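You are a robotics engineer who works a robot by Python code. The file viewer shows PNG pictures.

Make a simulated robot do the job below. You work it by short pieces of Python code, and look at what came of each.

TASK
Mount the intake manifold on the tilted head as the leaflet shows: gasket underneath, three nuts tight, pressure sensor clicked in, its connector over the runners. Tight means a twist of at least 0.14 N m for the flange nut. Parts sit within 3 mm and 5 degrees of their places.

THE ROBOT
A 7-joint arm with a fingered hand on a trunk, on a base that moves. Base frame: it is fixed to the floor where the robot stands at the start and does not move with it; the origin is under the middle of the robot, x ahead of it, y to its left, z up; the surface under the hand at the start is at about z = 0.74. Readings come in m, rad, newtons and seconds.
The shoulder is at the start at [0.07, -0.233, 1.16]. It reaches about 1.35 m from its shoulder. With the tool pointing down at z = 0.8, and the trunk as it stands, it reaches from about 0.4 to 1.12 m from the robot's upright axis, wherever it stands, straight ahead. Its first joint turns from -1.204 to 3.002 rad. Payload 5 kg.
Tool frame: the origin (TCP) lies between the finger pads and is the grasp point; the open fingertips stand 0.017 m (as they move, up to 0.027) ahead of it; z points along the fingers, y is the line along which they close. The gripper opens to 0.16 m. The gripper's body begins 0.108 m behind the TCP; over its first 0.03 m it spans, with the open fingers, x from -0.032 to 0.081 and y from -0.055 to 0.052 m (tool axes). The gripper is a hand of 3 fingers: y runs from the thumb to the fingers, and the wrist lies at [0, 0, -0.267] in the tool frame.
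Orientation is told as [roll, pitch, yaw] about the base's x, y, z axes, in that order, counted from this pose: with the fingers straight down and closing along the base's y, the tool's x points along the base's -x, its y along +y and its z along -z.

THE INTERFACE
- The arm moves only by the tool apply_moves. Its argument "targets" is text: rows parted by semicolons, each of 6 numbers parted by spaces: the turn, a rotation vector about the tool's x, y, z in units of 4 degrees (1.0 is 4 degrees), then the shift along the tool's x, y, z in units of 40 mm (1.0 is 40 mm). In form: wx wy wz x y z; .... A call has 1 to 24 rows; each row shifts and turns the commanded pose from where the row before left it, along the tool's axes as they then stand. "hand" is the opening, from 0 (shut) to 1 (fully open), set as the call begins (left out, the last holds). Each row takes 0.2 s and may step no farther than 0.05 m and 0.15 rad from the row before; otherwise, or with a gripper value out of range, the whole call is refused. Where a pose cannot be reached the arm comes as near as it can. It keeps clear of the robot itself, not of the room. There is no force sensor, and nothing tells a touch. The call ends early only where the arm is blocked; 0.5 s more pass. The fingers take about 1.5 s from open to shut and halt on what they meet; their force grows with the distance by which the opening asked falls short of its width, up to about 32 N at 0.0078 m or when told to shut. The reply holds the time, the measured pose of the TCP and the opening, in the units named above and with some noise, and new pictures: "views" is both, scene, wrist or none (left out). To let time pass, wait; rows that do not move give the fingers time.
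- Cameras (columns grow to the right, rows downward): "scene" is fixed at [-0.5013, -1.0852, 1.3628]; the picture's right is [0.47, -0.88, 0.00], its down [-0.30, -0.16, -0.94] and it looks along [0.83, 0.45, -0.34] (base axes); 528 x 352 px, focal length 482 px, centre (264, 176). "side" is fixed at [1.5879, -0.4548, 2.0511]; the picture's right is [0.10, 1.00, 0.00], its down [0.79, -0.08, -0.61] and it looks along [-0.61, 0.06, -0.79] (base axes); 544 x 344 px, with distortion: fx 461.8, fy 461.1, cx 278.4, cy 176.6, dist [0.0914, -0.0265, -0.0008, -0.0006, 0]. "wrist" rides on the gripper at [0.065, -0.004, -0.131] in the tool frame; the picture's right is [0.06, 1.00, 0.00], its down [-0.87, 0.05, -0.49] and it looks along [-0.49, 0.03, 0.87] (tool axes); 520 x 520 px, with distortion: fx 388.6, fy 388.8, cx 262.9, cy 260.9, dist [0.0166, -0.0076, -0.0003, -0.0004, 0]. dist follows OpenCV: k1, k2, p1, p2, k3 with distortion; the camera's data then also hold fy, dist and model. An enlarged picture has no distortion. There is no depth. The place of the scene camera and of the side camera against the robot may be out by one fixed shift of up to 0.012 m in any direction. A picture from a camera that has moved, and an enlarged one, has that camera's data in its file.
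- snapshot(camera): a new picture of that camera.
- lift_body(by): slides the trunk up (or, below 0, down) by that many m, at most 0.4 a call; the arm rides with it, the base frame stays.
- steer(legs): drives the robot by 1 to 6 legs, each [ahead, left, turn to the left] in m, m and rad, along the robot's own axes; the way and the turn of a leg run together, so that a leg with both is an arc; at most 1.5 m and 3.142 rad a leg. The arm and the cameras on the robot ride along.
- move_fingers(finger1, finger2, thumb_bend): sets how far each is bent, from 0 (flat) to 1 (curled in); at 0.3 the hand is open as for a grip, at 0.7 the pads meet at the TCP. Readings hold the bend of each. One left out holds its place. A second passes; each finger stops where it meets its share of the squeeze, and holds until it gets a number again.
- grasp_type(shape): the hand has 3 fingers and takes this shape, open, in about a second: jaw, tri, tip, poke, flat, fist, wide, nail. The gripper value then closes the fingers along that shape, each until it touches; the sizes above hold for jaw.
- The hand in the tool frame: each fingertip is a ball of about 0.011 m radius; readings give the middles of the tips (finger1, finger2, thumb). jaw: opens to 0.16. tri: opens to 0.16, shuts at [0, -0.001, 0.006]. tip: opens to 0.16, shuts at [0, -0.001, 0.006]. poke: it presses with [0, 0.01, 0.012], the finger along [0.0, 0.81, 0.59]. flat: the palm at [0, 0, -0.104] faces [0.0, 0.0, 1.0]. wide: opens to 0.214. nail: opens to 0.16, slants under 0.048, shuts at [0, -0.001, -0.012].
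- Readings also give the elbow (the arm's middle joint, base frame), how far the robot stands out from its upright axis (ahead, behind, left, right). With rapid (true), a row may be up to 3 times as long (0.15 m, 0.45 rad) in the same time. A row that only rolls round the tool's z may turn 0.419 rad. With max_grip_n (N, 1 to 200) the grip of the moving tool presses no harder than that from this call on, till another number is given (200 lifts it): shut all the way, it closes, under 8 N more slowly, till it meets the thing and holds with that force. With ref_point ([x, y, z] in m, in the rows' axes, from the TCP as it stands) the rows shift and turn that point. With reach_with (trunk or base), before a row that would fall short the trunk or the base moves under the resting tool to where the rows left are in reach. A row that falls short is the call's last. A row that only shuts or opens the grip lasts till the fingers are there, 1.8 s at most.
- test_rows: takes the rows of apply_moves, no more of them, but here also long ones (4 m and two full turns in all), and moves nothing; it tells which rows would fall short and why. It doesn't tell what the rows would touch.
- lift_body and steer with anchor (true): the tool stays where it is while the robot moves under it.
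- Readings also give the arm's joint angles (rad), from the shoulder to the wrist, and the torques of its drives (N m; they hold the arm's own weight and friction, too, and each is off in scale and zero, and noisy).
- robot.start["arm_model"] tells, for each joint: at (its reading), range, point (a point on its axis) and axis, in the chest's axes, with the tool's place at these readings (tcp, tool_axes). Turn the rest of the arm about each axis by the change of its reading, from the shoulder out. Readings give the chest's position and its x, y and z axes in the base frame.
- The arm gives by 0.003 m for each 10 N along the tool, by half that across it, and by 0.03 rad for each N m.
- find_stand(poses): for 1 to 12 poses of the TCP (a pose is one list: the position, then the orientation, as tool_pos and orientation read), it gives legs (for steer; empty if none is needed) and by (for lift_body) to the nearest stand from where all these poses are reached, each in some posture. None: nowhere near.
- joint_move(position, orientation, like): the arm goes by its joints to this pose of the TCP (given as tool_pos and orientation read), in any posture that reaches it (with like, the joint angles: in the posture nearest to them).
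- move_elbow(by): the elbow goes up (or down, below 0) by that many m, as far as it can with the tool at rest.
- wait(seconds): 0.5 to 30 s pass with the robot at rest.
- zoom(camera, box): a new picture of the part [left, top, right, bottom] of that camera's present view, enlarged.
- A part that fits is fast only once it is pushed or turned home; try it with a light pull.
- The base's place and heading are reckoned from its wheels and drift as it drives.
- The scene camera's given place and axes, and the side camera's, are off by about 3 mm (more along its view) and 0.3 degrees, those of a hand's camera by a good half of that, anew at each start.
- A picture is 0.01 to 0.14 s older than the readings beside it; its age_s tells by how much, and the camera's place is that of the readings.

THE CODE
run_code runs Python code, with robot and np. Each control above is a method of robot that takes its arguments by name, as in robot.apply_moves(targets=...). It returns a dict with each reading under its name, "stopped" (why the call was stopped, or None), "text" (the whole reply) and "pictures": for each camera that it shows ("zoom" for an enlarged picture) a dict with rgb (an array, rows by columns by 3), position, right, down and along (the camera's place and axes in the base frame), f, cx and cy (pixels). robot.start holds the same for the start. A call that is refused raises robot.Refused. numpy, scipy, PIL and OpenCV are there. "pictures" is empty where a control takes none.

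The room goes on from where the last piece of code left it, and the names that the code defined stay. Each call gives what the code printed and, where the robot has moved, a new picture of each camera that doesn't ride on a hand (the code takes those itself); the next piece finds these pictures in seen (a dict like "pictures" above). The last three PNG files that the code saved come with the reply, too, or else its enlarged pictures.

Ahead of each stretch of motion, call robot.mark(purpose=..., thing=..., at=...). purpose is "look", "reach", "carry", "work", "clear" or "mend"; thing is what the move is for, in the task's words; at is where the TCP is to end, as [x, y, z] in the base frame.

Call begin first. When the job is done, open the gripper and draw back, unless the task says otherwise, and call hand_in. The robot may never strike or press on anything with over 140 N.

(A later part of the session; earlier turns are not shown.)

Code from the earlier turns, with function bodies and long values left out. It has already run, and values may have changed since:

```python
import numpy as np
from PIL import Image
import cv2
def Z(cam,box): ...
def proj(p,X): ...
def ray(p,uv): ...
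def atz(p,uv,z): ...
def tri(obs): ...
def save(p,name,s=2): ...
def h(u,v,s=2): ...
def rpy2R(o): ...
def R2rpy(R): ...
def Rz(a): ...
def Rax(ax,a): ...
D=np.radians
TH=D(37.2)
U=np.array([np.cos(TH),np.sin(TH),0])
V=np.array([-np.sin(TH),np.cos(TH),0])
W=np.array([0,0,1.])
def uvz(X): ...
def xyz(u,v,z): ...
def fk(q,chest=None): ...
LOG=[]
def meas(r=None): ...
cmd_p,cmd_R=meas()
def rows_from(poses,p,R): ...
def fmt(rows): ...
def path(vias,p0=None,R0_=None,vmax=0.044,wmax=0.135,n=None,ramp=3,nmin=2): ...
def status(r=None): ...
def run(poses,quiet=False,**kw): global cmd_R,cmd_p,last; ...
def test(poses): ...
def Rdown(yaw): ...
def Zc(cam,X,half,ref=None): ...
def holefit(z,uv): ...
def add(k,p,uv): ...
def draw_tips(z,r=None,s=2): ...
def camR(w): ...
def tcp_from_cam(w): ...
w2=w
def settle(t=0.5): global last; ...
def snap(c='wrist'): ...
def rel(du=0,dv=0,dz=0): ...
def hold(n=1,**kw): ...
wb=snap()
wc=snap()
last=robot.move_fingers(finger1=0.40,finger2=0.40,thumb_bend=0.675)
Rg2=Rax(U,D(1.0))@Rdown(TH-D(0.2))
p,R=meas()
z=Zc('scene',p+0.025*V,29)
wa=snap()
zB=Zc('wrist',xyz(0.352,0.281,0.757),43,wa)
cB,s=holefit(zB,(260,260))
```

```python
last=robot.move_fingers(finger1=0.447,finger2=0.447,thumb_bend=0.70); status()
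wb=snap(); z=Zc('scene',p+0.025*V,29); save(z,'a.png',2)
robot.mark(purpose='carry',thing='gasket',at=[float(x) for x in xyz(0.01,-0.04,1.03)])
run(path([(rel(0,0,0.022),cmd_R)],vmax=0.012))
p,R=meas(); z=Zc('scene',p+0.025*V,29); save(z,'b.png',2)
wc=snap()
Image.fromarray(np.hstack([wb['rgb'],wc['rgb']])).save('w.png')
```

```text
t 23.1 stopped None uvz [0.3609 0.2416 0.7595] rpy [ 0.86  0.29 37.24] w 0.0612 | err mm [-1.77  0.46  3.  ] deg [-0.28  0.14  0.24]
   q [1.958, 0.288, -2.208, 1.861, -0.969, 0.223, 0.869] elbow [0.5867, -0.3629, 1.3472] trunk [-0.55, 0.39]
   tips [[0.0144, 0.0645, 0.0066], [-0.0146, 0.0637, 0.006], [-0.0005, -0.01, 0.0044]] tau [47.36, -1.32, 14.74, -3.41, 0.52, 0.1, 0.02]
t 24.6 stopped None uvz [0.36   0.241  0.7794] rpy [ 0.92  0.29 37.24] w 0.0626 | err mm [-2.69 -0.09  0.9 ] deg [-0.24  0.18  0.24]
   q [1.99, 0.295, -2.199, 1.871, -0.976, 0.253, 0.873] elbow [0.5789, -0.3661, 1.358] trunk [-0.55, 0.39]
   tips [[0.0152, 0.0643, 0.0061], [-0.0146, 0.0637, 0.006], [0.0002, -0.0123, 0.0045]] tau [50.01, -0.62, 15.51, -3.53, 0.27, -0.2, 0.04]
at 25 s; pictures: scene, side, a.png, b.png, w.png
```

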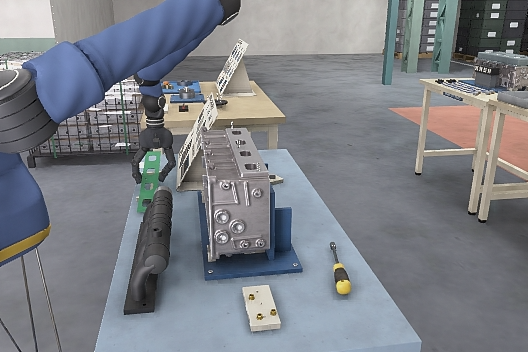

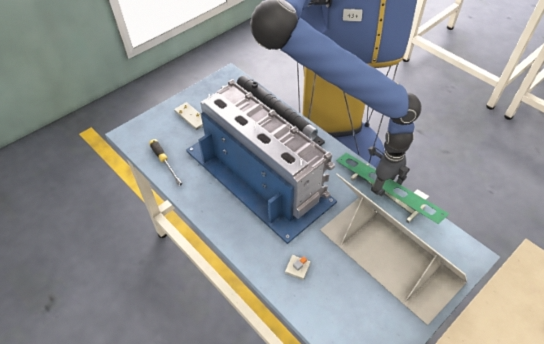

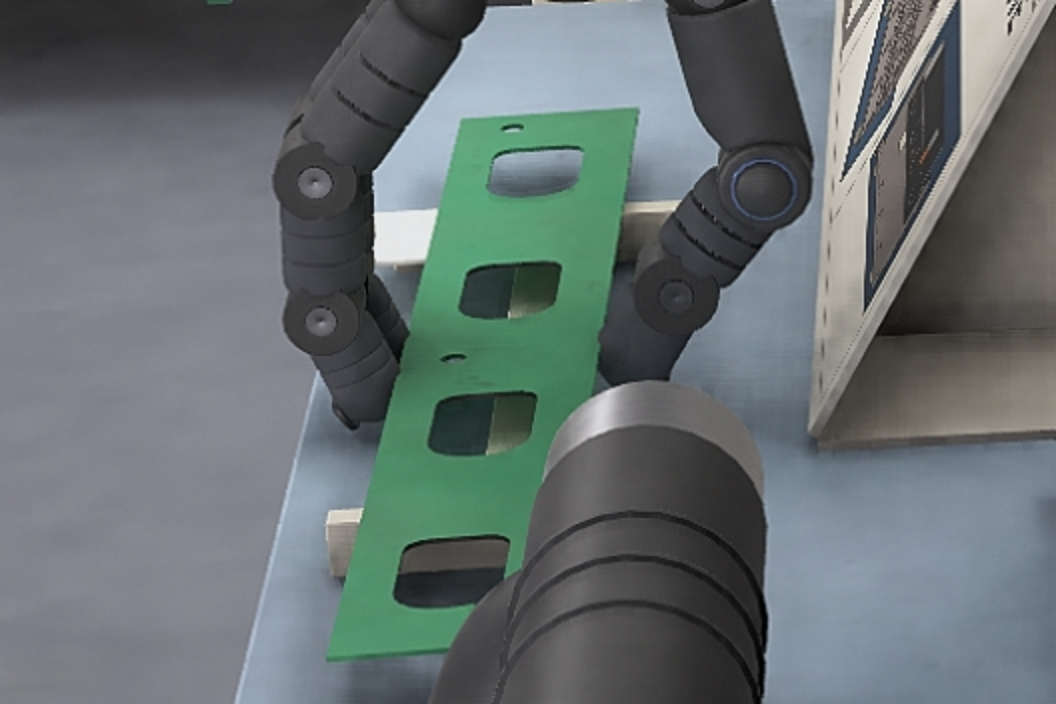

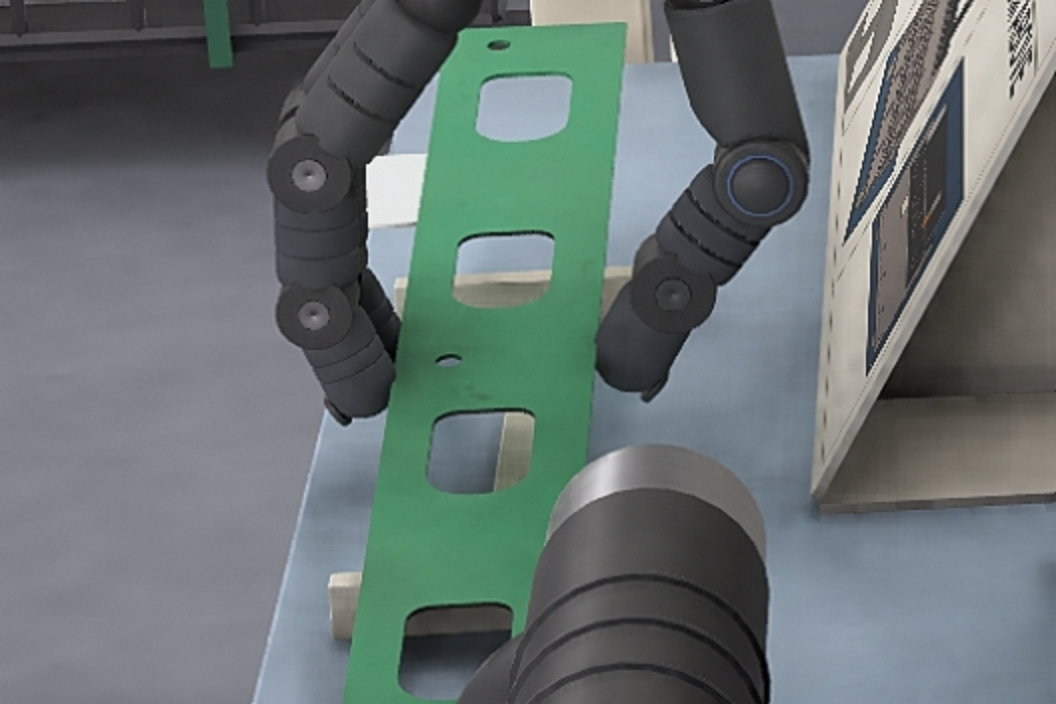

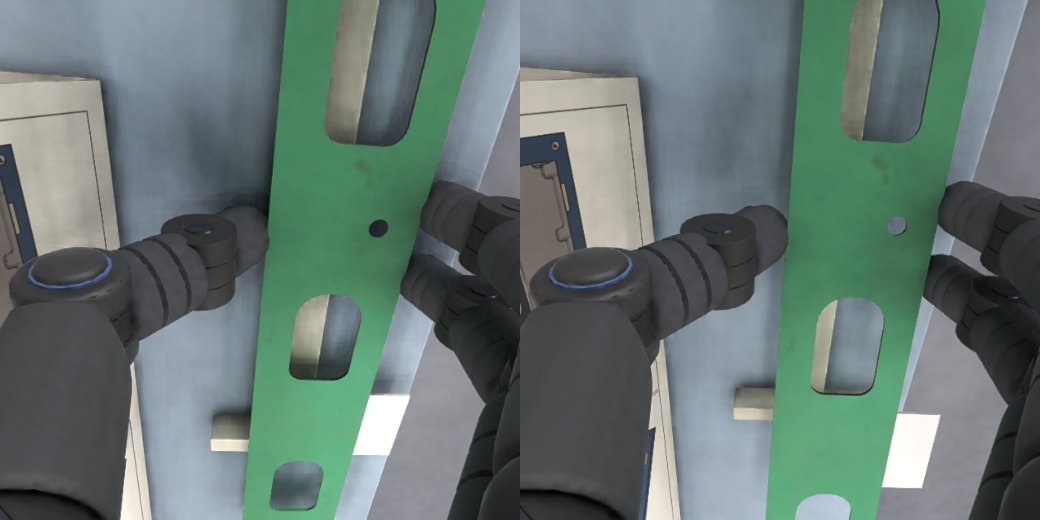

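```python
# gasket outline model from the wrist picture w3 (lying flat), origin at hole B, top face
def greenmask(rgb):
    im=rgb.astype(np.float32); g=(im[...,1]-(im[...,0]+im[...,2])/2)/(im.sum(-1)/3+20)
    return g
def plane_pts(w,z0,thr=0.14):
    from scipy import ndimage
    g=cv2.resize(greenmask(w['rgb']),None,fx=4,fy=4,interpolation=cv2.INTER_LINEAR)
    cs,_=cv2.findContours((g>thr).astype(np.uint8),cv2.RETR_LIST,cv2.CHAIN_APPROX_NONE)
    out=[]
    for c in cs:
        if len(c)<40: continue
        c=(c[::3,0]+0.5)/4-0.5
        c=c[(c[:,0]>1)&(c[:,1]>1)&(c[:,0]<w['rgb'].shape[1]-2)&(c[:,1]<w['rgb'].shape[0]-2)]
        out.append(c)
    return out
for c in plane_pts(w2,0.757):
    X=uvz(np.array([atz(w2,uv,0.757) for uv in c]))-[0.3500,0.2754,0]
    print(len(c),X.min(0)[:2]*1e3,X.max(0)[:2]*1e3)
settle(1.0); wd=snap(); status()
z=Zc('scene',p+0.025*V-0.05*W,45); save(z,'b.png',2)
z=Zc('side',p+0.025*V,48); save(z,'a.png',2)
Image.fromarray(np.hstack([wc['rgb'],wd['rgb']])).save('w.png')
```

```text
15 [ 376.5967 -107.0112] [ 385.9661 -101.2217]
22 [202.1483  -4.0459] [207.5559   1.7608]
175 [137.7318 -24.723 ] [182.6171   2.2636]
241 [ 30.0876 -25.3087] [76.3914  1.7916]
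38 [-2.9637 -3.0674] [2.6653 2.7552]
1475 [-71.6974 -41.6774] [218.8567  16.3201]
t 25.6 stopped None uvz [0.3601 0.2409 0.7793] rpy [ 0.92  0.29 37.24] w 0.0618 | err mm [-2.61 -0.15  0.8 ] deg [-0.24  0.18  0.24]
   q [1.988, 0.295, -2.199, 1.871, -0.976, 0.253, 0.873] elbow [0.5789, -0.3661, 1.358] trunk [-0.55, 0.39]
   tips [[0.015, 0.0615, 0.0071], [-0.0152, 0.0617, 0.0075], [0.0003, -0.0137, 0.0048]] tau [49.06, -0.48, 16.14, -4.06, 0.41, 0.13, 0.23]
at 26 s; pictures: scene, side, b.png, a.png, w.png
```

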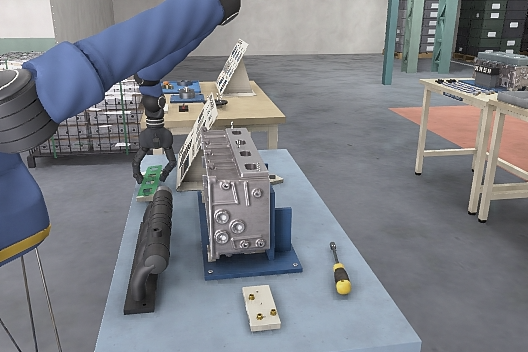

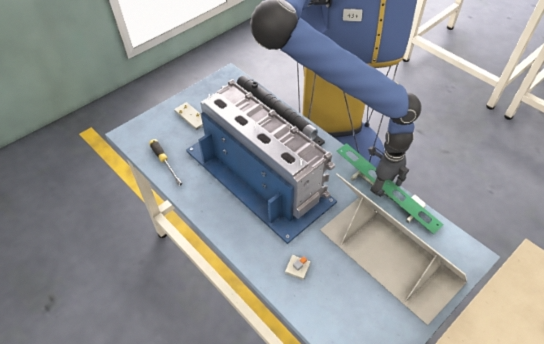

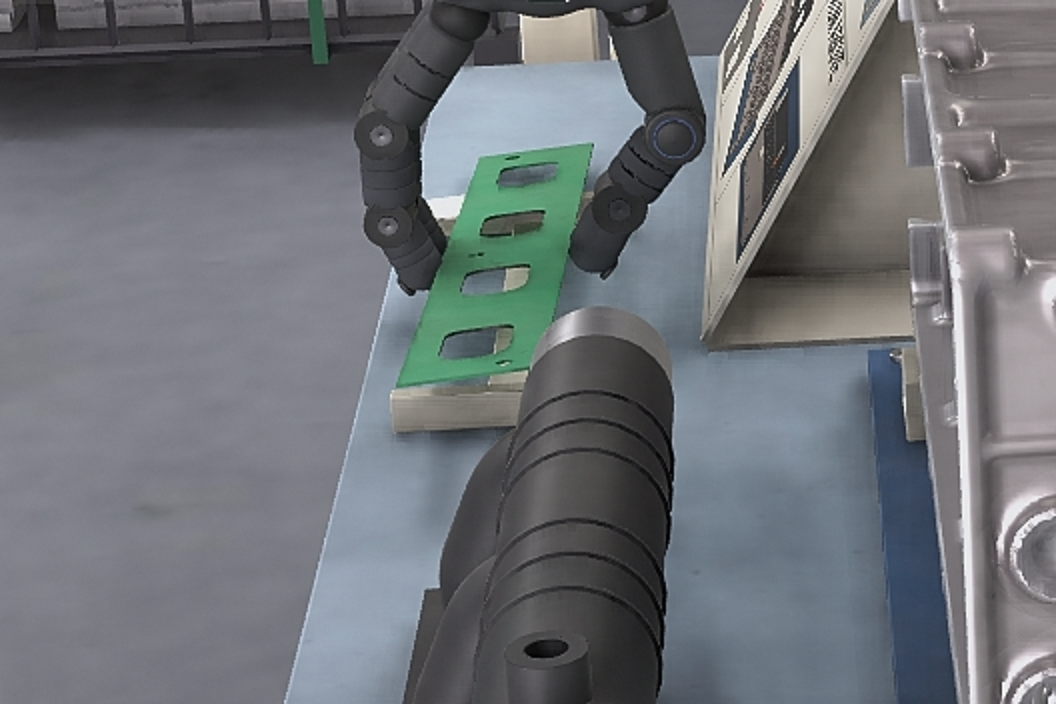

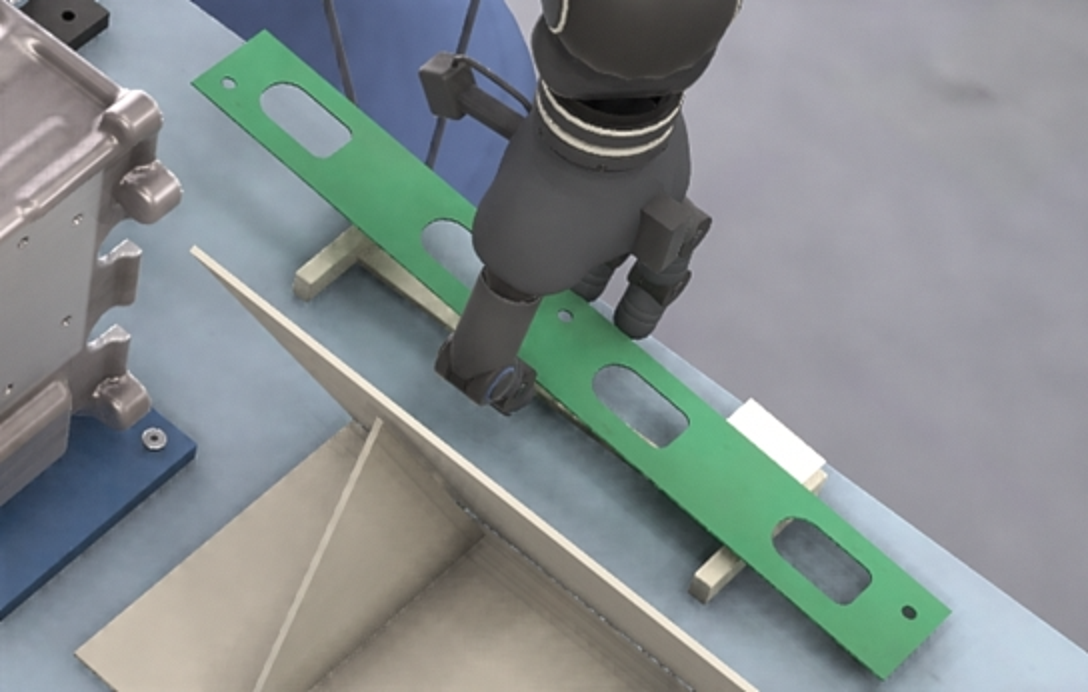

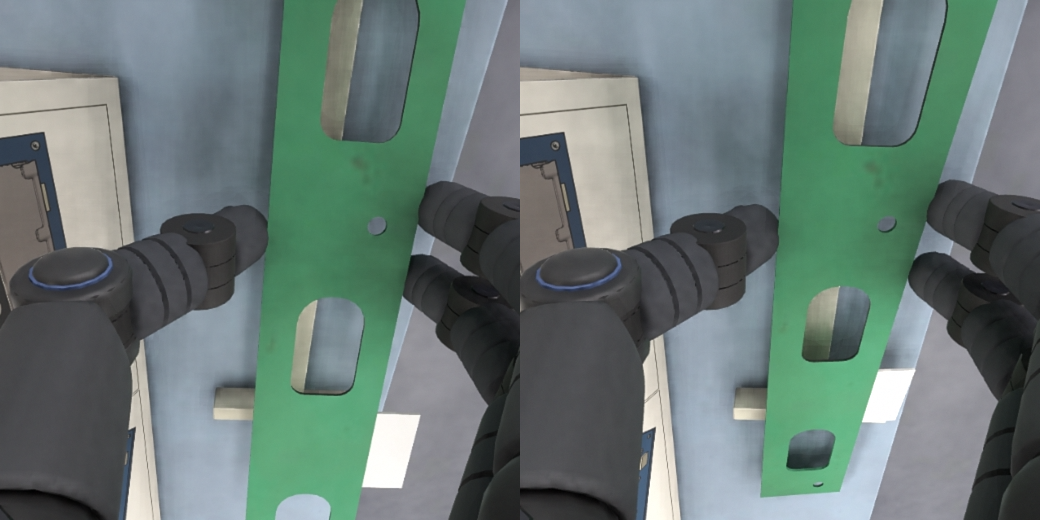

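```python
robot.mark(purpose='mend',thing='gasket',at=[float(x) for x in rel(0,0,-0.02)])
run(path([(rel(0,0,-0.0205),cmd_R)],vmax=0.012),max_grip_n=16)
p,R=meas()
wa=snap(); za=Zc('scene',p+0.025*V,29)
last=robot.move_fingers(finger1=0.459,finger2=0.459,thumb_bend=0.70); status(); print(last['bend'])
wb=snap(); zb=Zc('scene',p+0.025*V,29)
save(za,'a.png',2);save(zb,'b.png',2)
Image.fromarray(np.hstack([wa['rgb'],wb['rgb']])).save('w.png')
```

```text
t 26.8 stopped None uvz [0.3599 0.242  0.7604] rpy [ 1.09  0.17 37.18] w 0.0615 | err mm [-2.82  0.89  2.4 ] deg [-0.03  0.19  0.18]
   q [1.96, 0.291, -2.206, 1.861, -0.967, 0.23, 0.867] elbow [0.5849, -0.3661, 1.3449] trunk [-0.55, 0.39]
   tips [[0.0151, 0.0648, 0.0057], [-0.0147, 0.0642, 0.0066], [0.0002, -0.0101, 0.0053]] tau [50.03, -0.95, 15.48, -4.52, 0.15, -0.22, 0.23]
t 28.1 stopped None uvz [0.3598 0.2419 0.7606] rpy [ 1.03  0.17 37.3 ] w 0.0615 | err mm [-2.88  0.81  2.6 ] deg [-0.08  0.15  0.3 ]
   q [1.96, 0.29, -2.206, 1.862, -0.969, 0.227, 0.869] elbow [0.5846, -0.365, 1.3473] trunk [-0.55, 0.39]
   tips [[0.0151, 0.0648, 0.0057], [-0.0148, 0.0609, 0.006], [0.0002, -0.0101, 0.0053]] tau [49.05, -0.27, 15.53, -4.7, 0.54, 0.04, -0.15]
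[0.43, 0.45, 0.7]
at 28 s; pictures: scene, side, a.png, b.png, w.png
```

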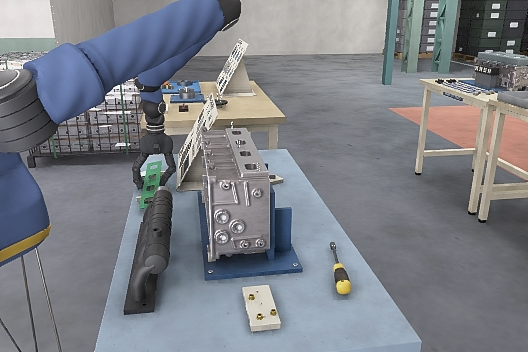

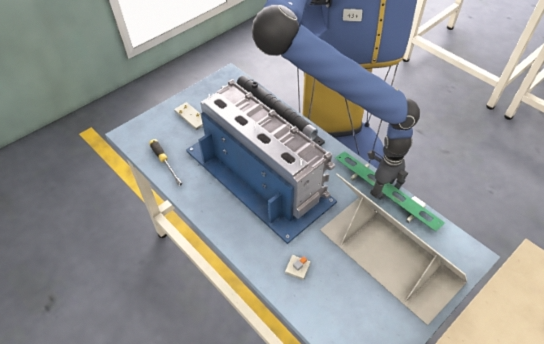

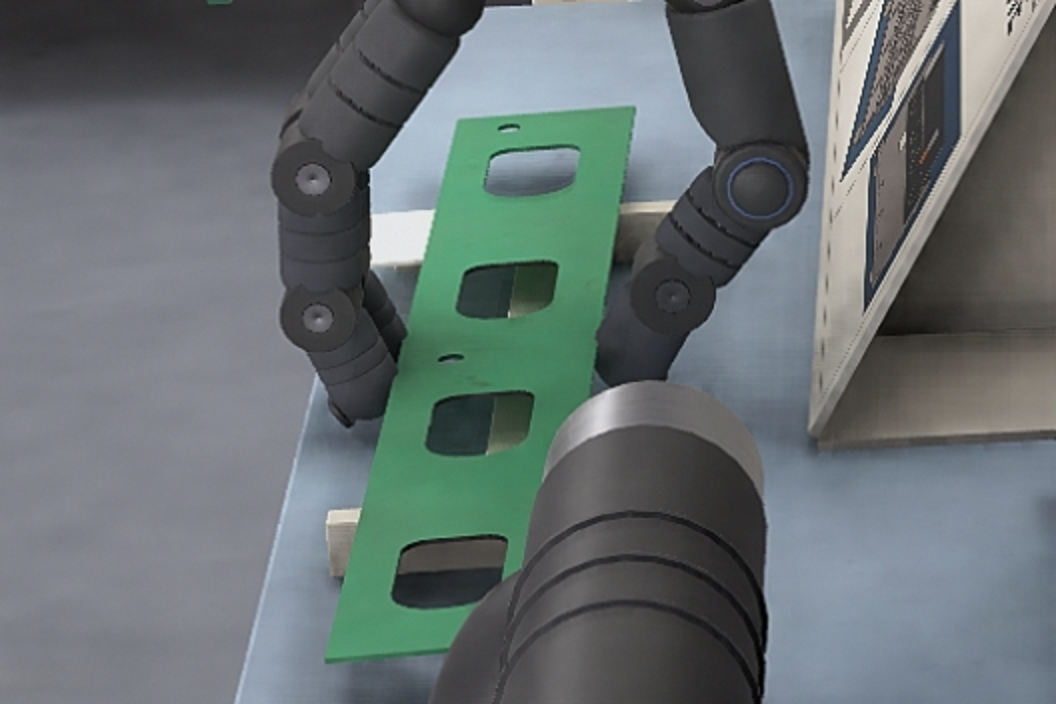

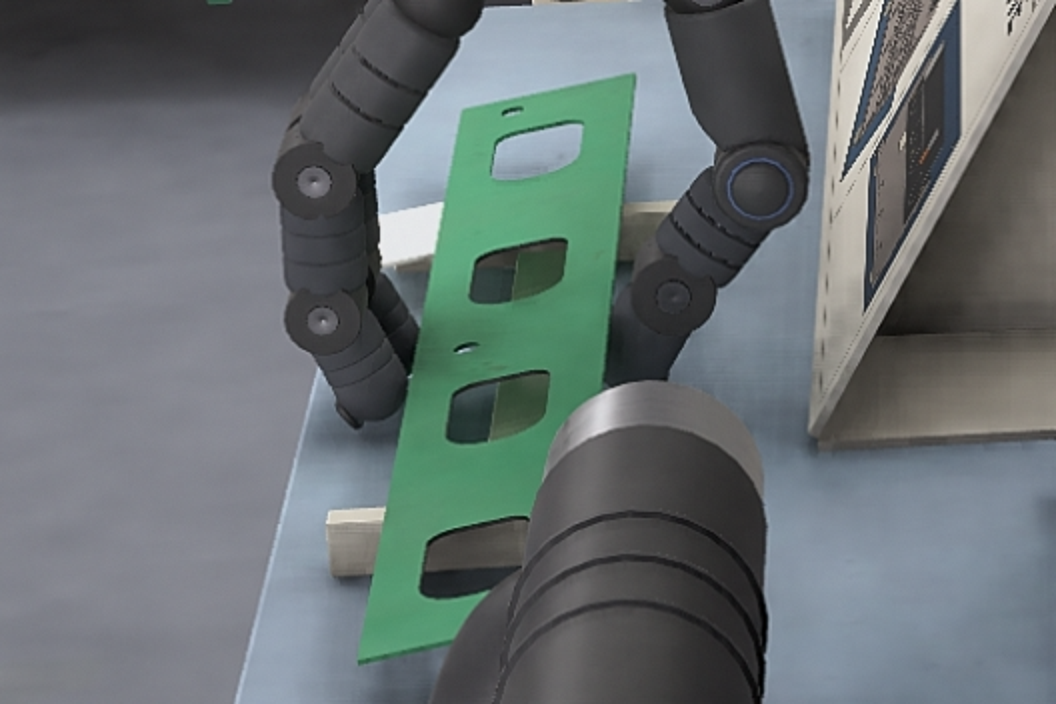

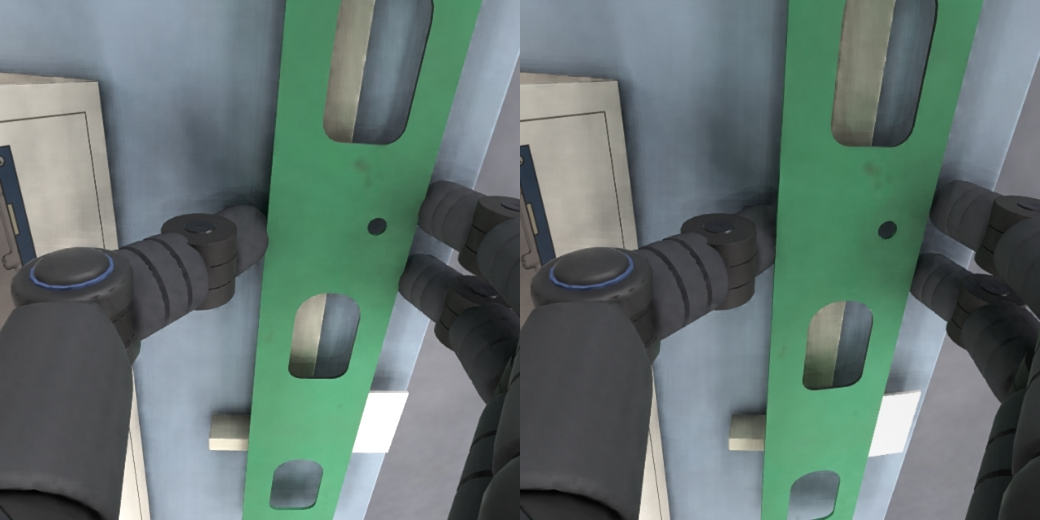

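```python
z=Z('wrist',[360,160,500,300]); save(z,'a.png',2)
z=Z('wrist',[190,160,330,300]); save(z,'b.png',2)
z=Zc('side',xyz(0.352,0.27,0.76),29); save(z,'c.png',2)
for l in LOG[-14:]: print(l['clock'],l['width'],l['bend'],l['fingertips'])
```

```text
3.5 0.0837 [0.49, 0.49, 0.49] [[0.014, 0.0515, 0.0066], [-0.015, 0.0519, 0.0056], [0.0004, -0.0543, 0.005]]
6.4 0.0716 [0.52, 0.52, 0.52] [[0.0151, 0.0469, 0.0069], [-0.0147, 0.0466, 0.0058], [-0.0004, -0.0472, 0.0046]]
6.9 0.0716 [0.52, 0.52, 0.52] [[0.0151, 0.0469, 0.0069], [-0.0147, 0.0466, 0.0058], [-0.0004, -0.0472, 0.0046]]
8.4 0.0416 [0.62, 0.62, 0.61] [[0.0155, 0.0258, 0.0046], [-0.0151, 0.0273, 0.0047], [0.0007, -0.0242, 0.001]]
8.9 0.0243 [0.7, 0.7, 0.66] [[0.0151, 0.0144, 0.0027], [-0.0153, 0.0137, 0.0025], [0.0001, -0.0111, -0.0011]]
10.6 0.007 [0.71, 0.71, 0.69] [[0.015, 0.0096, 0.005], [-0.0146, 0.0102, 0.0042], [0.0, -0.0091, 0.0023]]
14.2 0.0653 [0.4, 0.4, 0.69] [[0.0151, 0.0702, 0.0058], [-0.0152, 0.0698, 0.0062], [-0.0004, -0.0083, 0.0011]]
16.3 0.0626 [0.44, 0.44, 0.7] [[0.0137, 0.0624, 0.0062], [-0.0147, 0.0621, 0.0071], [0.0, -0.0127, 0.0066]]
18.9 0.0601 [0.44, 0.44, 0.7] [[0.0154, 0.0621, 0.0072], [-0.0146, 0.0616, 0.0076], [0.0, -0.0121, 0.0036]]
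21.3 0.0741 [0.4, 0.4, 0.67] [[0.0155, 0.0699, 0.0066], [-0.0148, 0.0699, 0.0063], [0.0001, -0.0166, 0.005]]
21.8 0.0741 [0.4, 0.4, 0.67] [[0.0155, 0.0699, 0.0066], [-0.0148, 0.0699, 0.0063], [0.0, -0.0176, 0.0048]]
24.6 0.0626 [0.43, 0.44, 0.7] [[0.0152, 0.0643, 0.0061], [-0.0146, 0.0637, 0.006], [0.0002, -0.0123, 0.0045]]
25.6 0.0618 [0.45, 0.44, 0.69] [[0.015, 0.0615, 0.0071], [-0.0152, 0.0617, 0.0075], [0.0003, -0.0137, 0.0048]]
26.8 0.0615 [0.43, 0.43, 0.7] [[0.0151, 0.0648, 0.0057], [-0.0147, 0.0642, 0.0066], [0.0002, -0.0101, 0.0053]]
at 28 s; pictures: a.png, b.png, c.png
```

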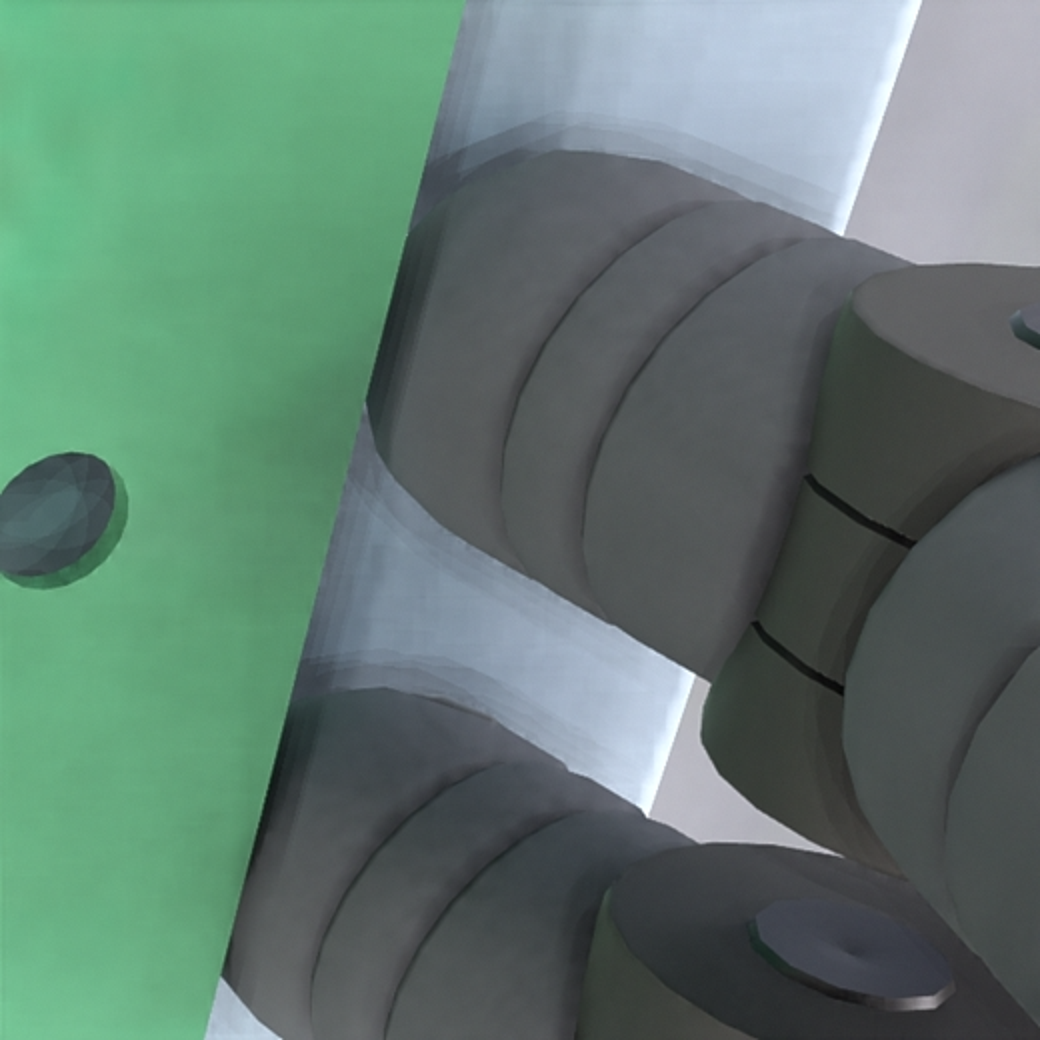

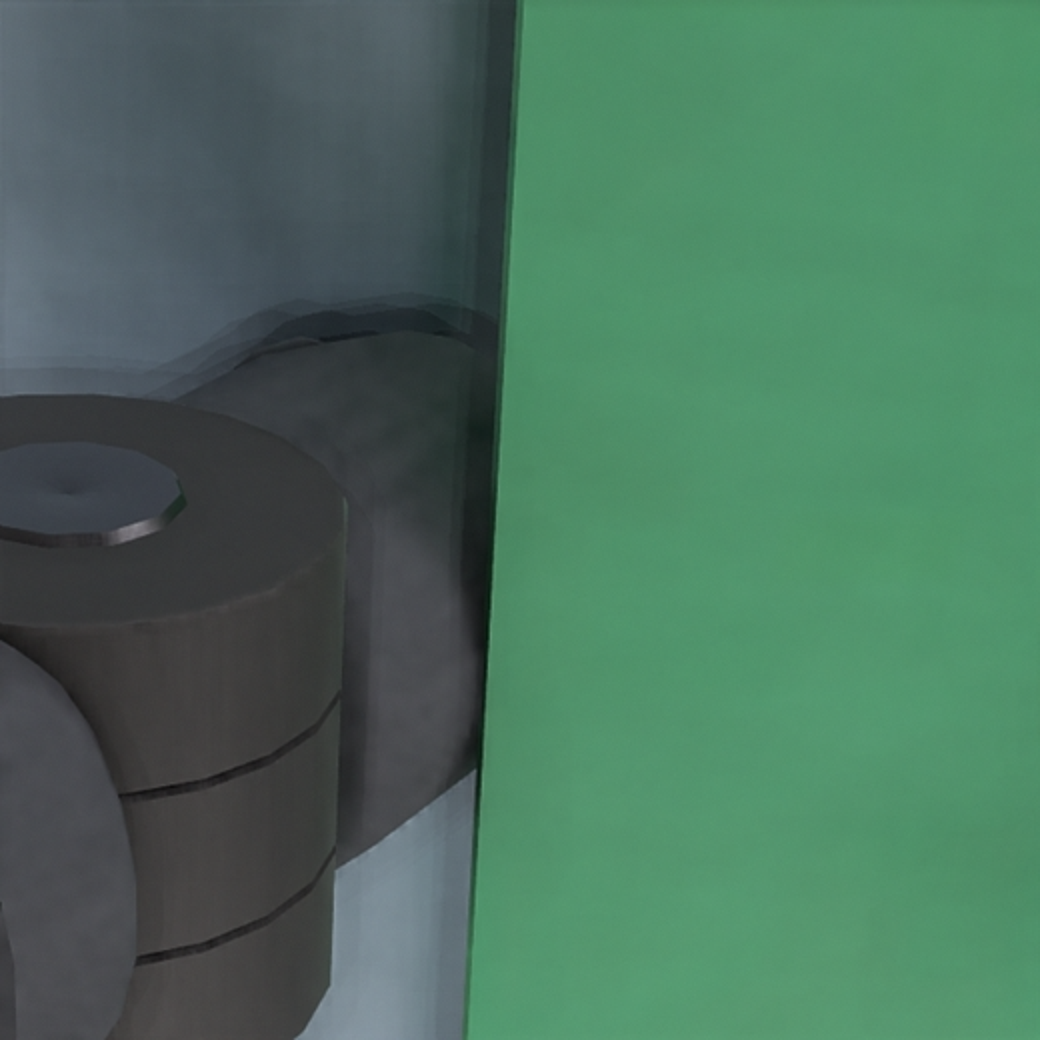

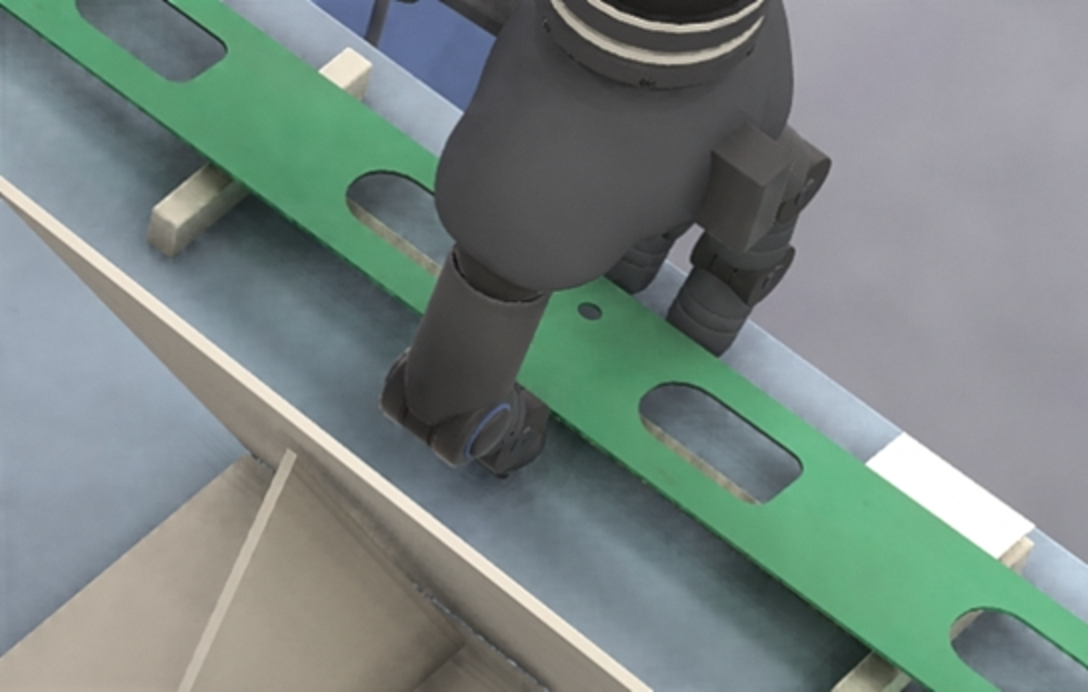

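```python
robot.mark(purpose='mend',thing='gasket',at=[float(x) for x in xyz(0.359,0.267,0.82)])
run(path([(rel(0,0,0.003),cmd_R)],vmax=0.012),quiet=True)
last=robot.move_fingers(finger1=0.39,finger2=0.39,thumb_bend=0.62)
tg=cmd_p+0.026*V; tg[2]=0.815
run(path([(rel(0,0.002,0.025),Rdown(TH)),(tg,Rdown(TH))],vmax=0.025))
last=robot.grasp_type(shape='nail'); status()
p,R=meas(); z=Zc('scene',p+0.02*W,35); save(z,'a.png',2)
hold(1,hand=0.066/0.16,max_grip_n=8)
settle()
z=Zc('scene',p+0.02*W,29); save(z,'b.png',2); zs9=z
wa=snap(); save(wa,'w.png',2)
```

```text
t 31.6 stopped None uvz [0.3615 0.2669 0.8153] rpy [-0.17 -0.   37.18] w 0.0864 | err mm [-1.24 -0.2   0.3 ] deg [-0.14 -0.1  -0.02]
   q [2.035, 0.269, -2.166, 1.906, -1.0, 0.274, 0.932] elbow [0.5741, -0.3548, 1.3889] trunk [-0.55, 0.39]
   tips [[0.0147, 0.073, 0.0059], [-0.0149, 0.0719, 0.007], [0.0001, -0.0284, 0.0049]] tau [49.24, 1.36, 15.41, -5.64, 0.42, 0.02, 0.01]
t 32.5 stopped None uvz [0.3615 0.267  0.8152] rpy [-0.11  0.   37.18] w 0.1581 | err mm [-1.18 -0.12  0.2 ] deg [-0.09 -0.07 -0.02]
   q [2.035, 0.269, -2.166, 1.904, -1.0, 0.274, 0.932] elbow [0.5741, -0.3548, 1.3889] trunk [-0.55, 0.39]
   tips [[0.0152, 0.0896, 0.0062], [-0.0154, 0.0891, 0.0076], [0.0, -0.0907, 0.005]] tau [49.16, -0.84, 15.07, -3.46, 0.2, -0.17, 0.22]
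t 34.7 stopped None uvz [0.3615 0.267  0.8152] rpy [-0.11  0.   37.18] w 0.0662 | err mm [-1.18 -0.12  0.2 ] deg [-0.09 -0.07 -0.02]
   q [2.035, 0.269, -2.166, 1.904, -1.0, 0.274, 0.932] elbow [0.5741, -0.3548, 1.3889] trunk [-0.55, 0.39]
   tips [[0.015, 0.0432, 0.0019], [-0.0153, 0.0429, 0.0004], [-0.0004, -0.0449, 0.001]] tau [49.21, 1.45, 16.8, -3.46, 0.27, -0.37, 0.21]
at 35 s; pictures: scene, side, a.png, b.png, w.png
```

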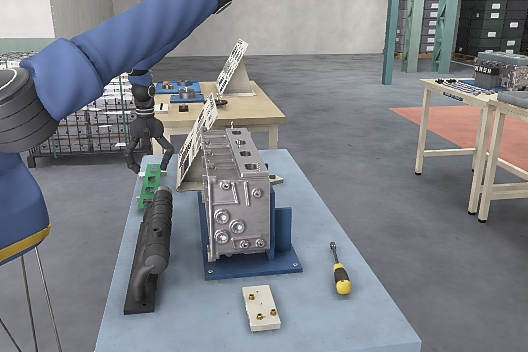

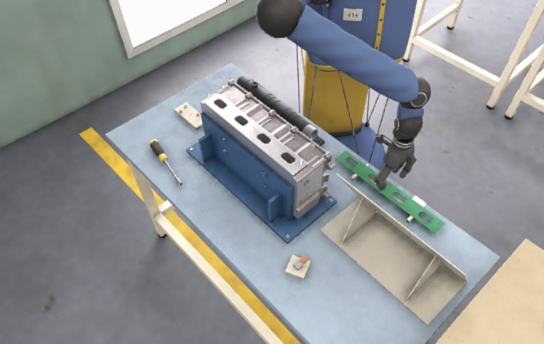

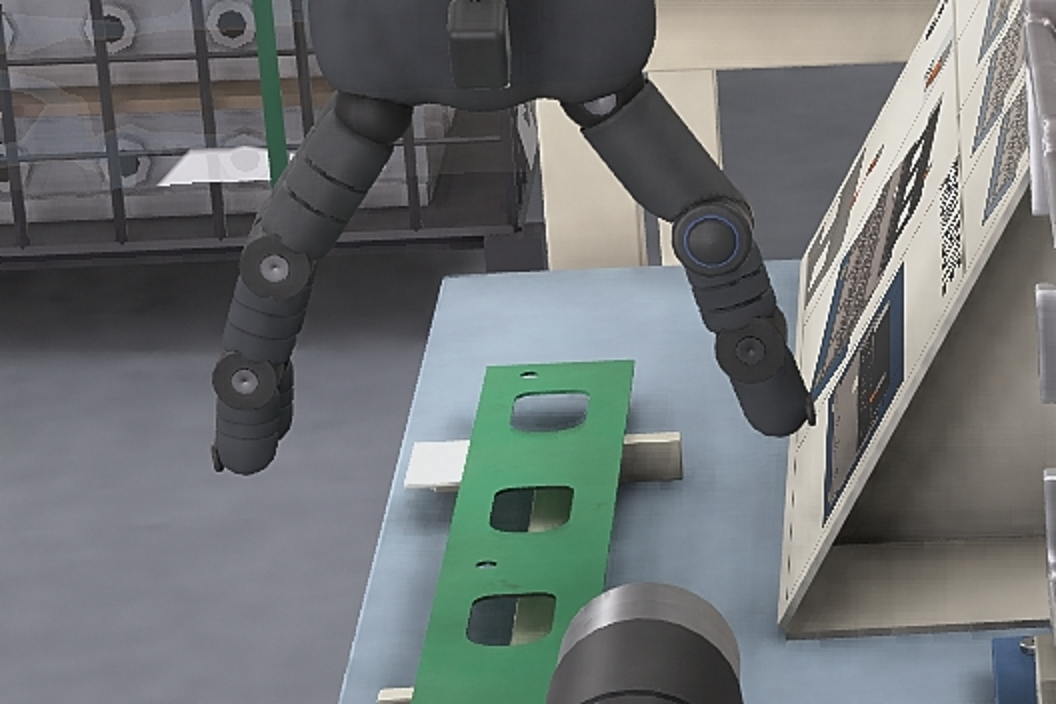

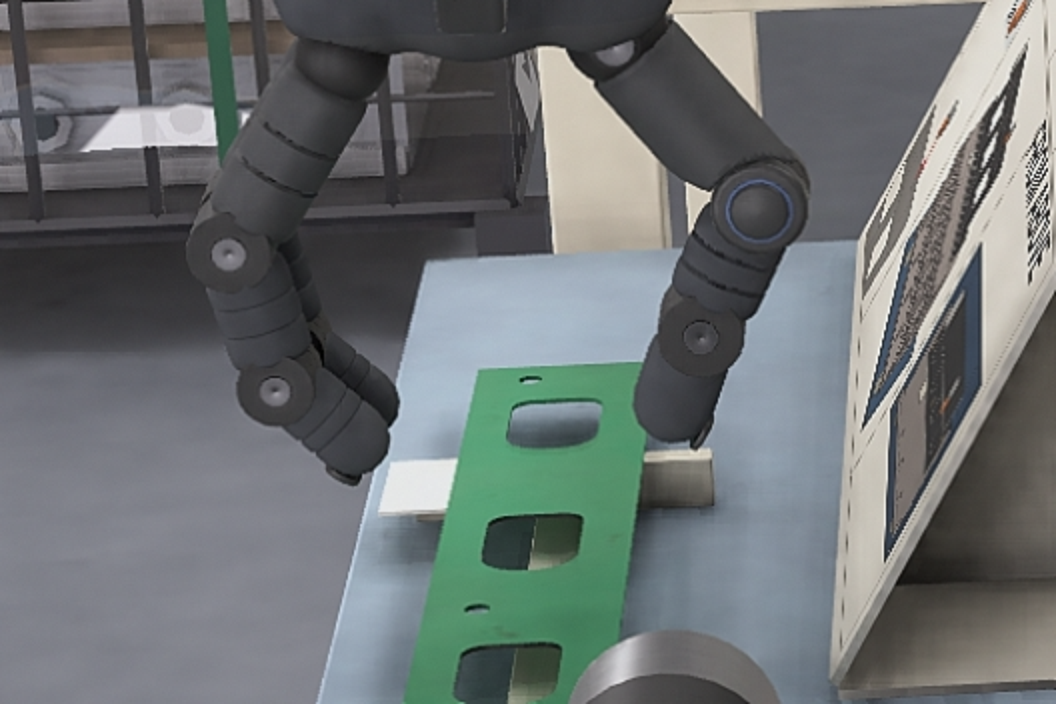

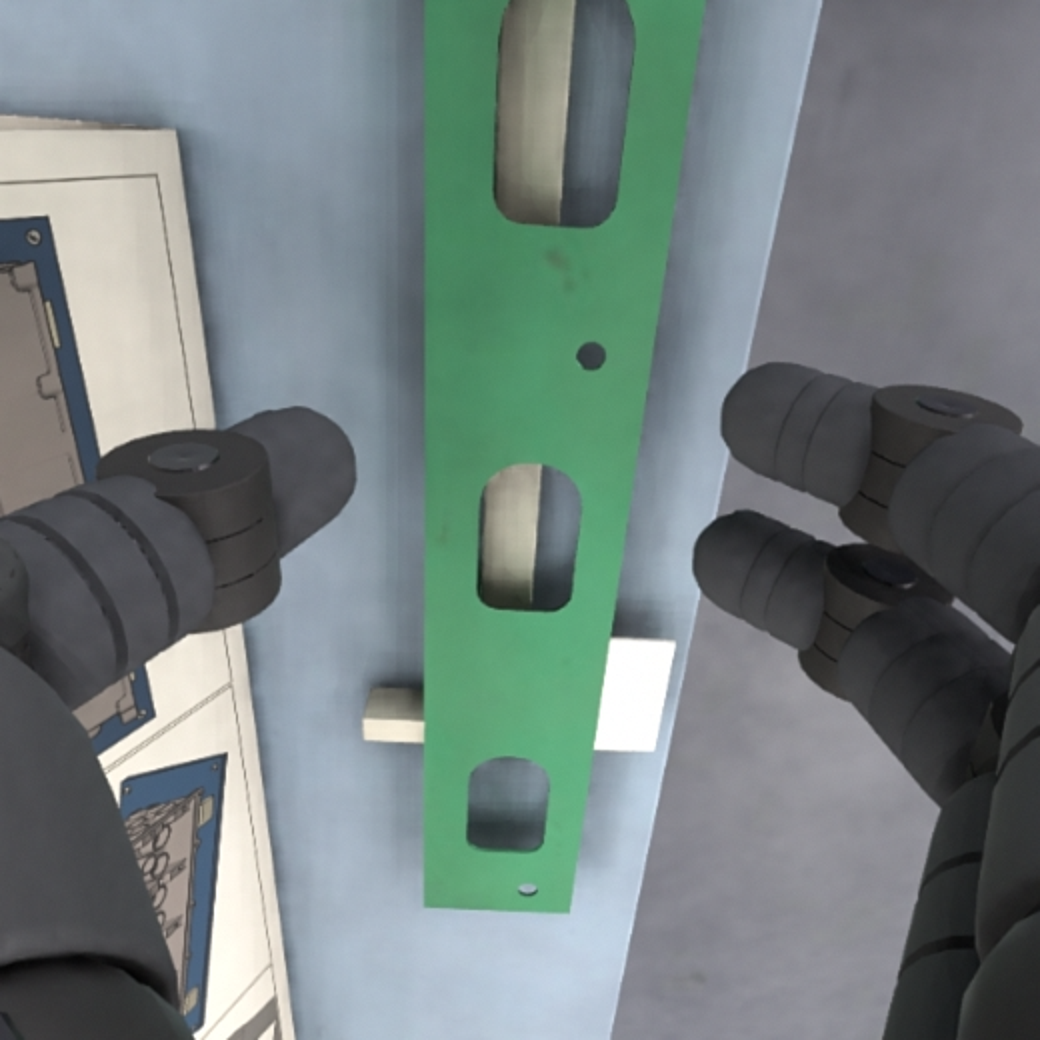

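```python
def gasket_now(w,z0=0.757):
    out=[]
    for X in (xyz(0.351,0.281,z0),xyz(0.556,0.281,z0)):
        z=Zc('wrist',X,43,w); c,s=holefit(z,proj(z,X)); out.append(uvz(atz(z,c,z0)))
        print(out[-1],s[2:4]*np.linalg.norm(X-z['position'])/z['f'])
    return out
b,a=gasket_now(wa)
yaw=np.arctan2(a[1]-b[1],a[0]-b[0]); print(np.degrees(yaw))
p,R=meas(); pc,Rc=tcp_from_cam(wa); print(uvz(p),uvz(pc),uvz(cmd_p))
```

```text
[0.3526 0.2811 0.757 ] [0.0074 0.007 ]
[0.559  0.2783 0.757 ] [0.0077 0.0042]
-0.7553268493862331
[0.3615 0.267  0.8152] [0.3598 0.2654 0.814 ] [0.3627 0.2671 0.815 ]
at 35 s; pictures: 176_zoom.png, 177_zoom.png
```

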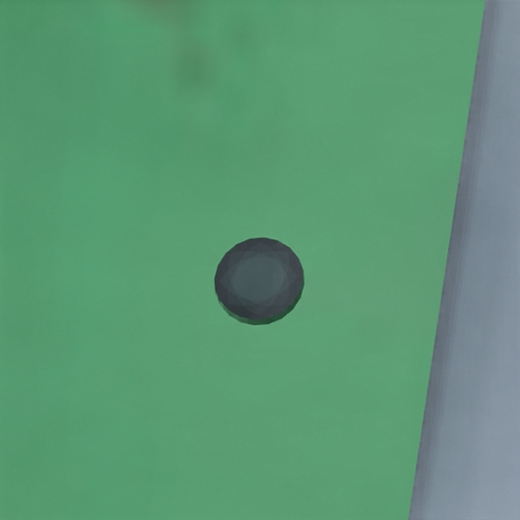

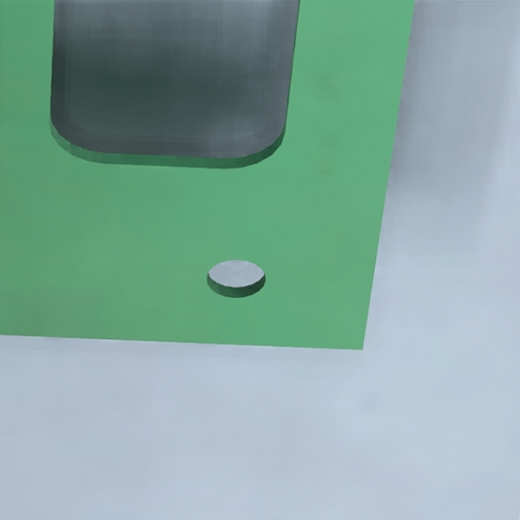

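```python
tg=xyz(0.361,0.2670,0.7615)
robot.mark(purpose='mend',thing='gasket',at=[float(x) for x in tg])
last=robot.grasp_type(shape='jaw')
ps=path([(tg,Rdown(TH-D(0.85)))],vmax=0.015)
run([(cmd_p,cmd_R)]*2+ps,hand=0.064/0.16,max_grip_n=16)
settle()
p,R=meas(); z=Zc('scene',p,29); save(z,'a.png',2); zs10=z
wa=snap(); save(wa,'w.png',2)
```

```text
t 39.9 stopped None uvz [0.3593 0.267  0.7608] rpy [ 0.11  0.11 36.73] w 0.0633 | err mm [-1.7   0.03 -0.7 ] deg [0.02 0.16 0.38]
   q [1.963, 0.257, -2.196, 1.89, -0.97, 0.204, 0.935] elbow [0.5871, -0.3459, 1.3515] trunk [-0.55, 0.39]
   tips [[0.0142, 0.0422, 0.0069], [-0.0149, 0.0428, 0.006], [0.0001, -0.0441, 0.0047]] tau [50.53, 1.17, 15.13, -3.85, 0.48, -0.12, -0.05]
at 40 s; pictures: scene, side, a.png, w.png
```

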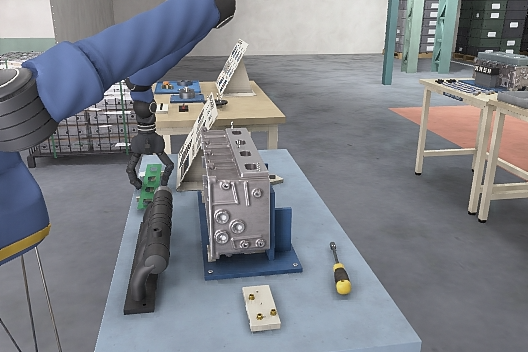

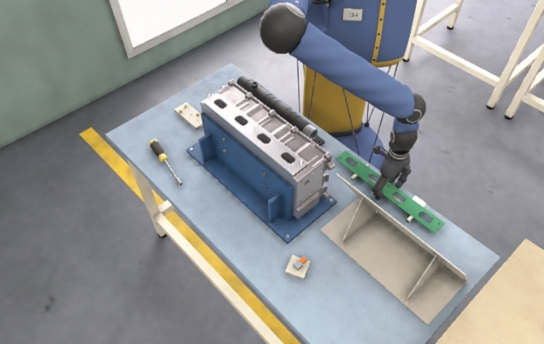

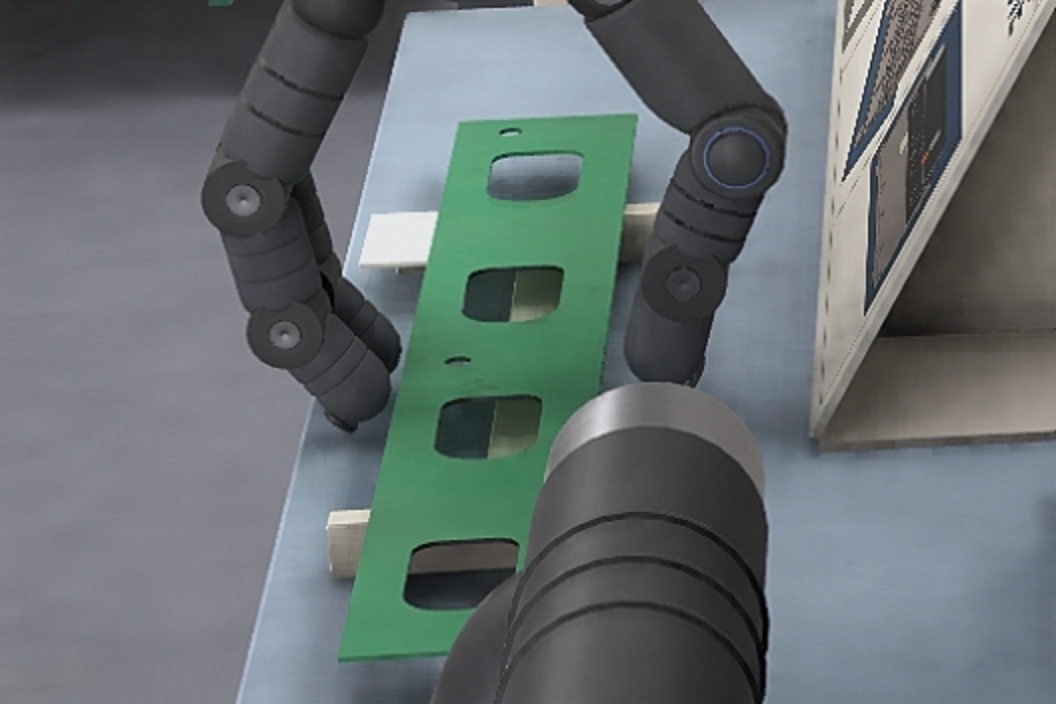

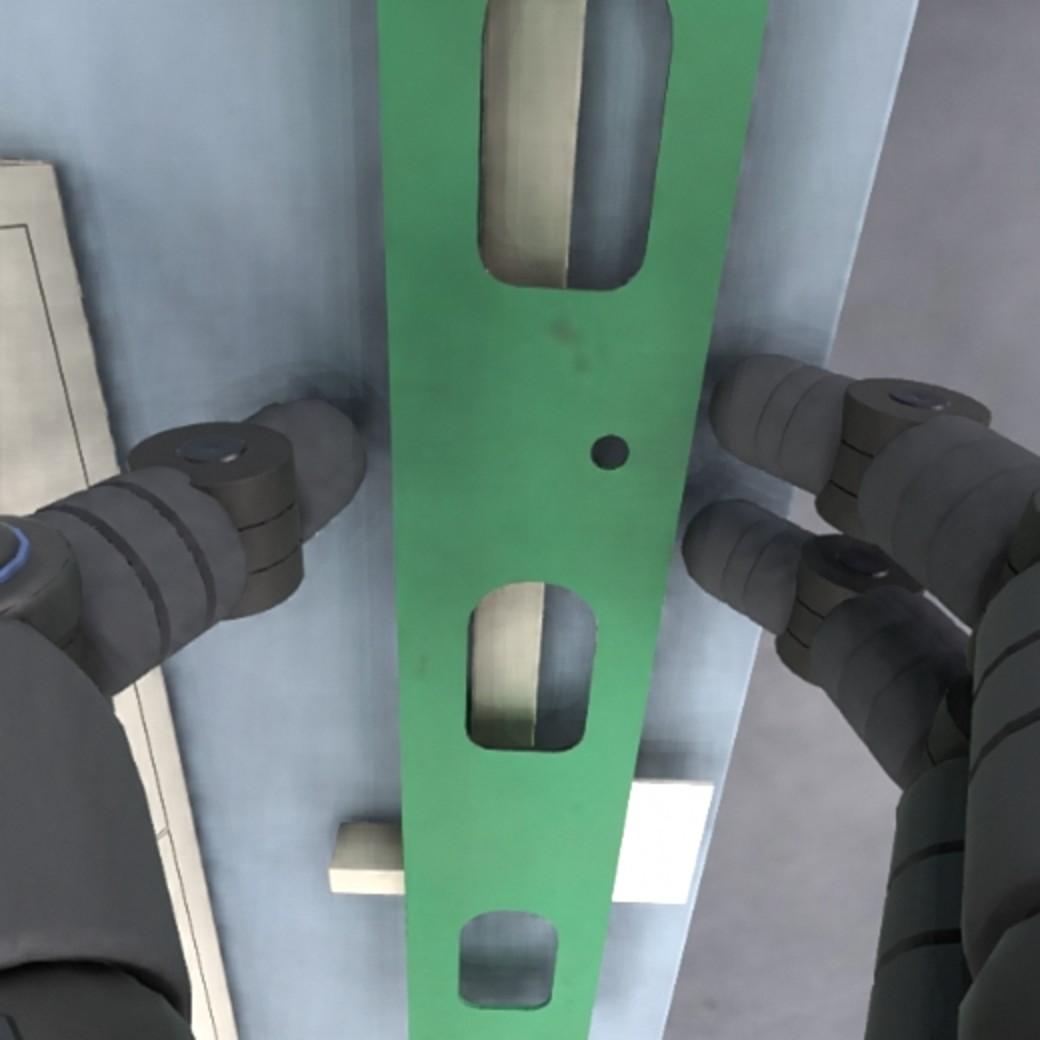

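```python
def relh(zs,w,items):
    X={k:uvz(tri([(zs,h(*a)),(w,h(*b))])[0]) for k,(a,b) in items.items()}
    for k in X: print(k,np.round((X[k]-X['B'])*1e3,1))
relh(zs10,wa,{'B':((457,360),(610,452)),'f1':((355,386),(768,411)),'f2':((367,352),(735,551)),'th':((662,347),(307,459))})
```

```text
B [0. 0. 0.]
f1 [-7.2 28.2 -4.2]
f2 [23.1 27.8 -5.3]
th [  3.8 -55.7   0.1]
at 40 s; pictures: none, as the robot has not moved
```

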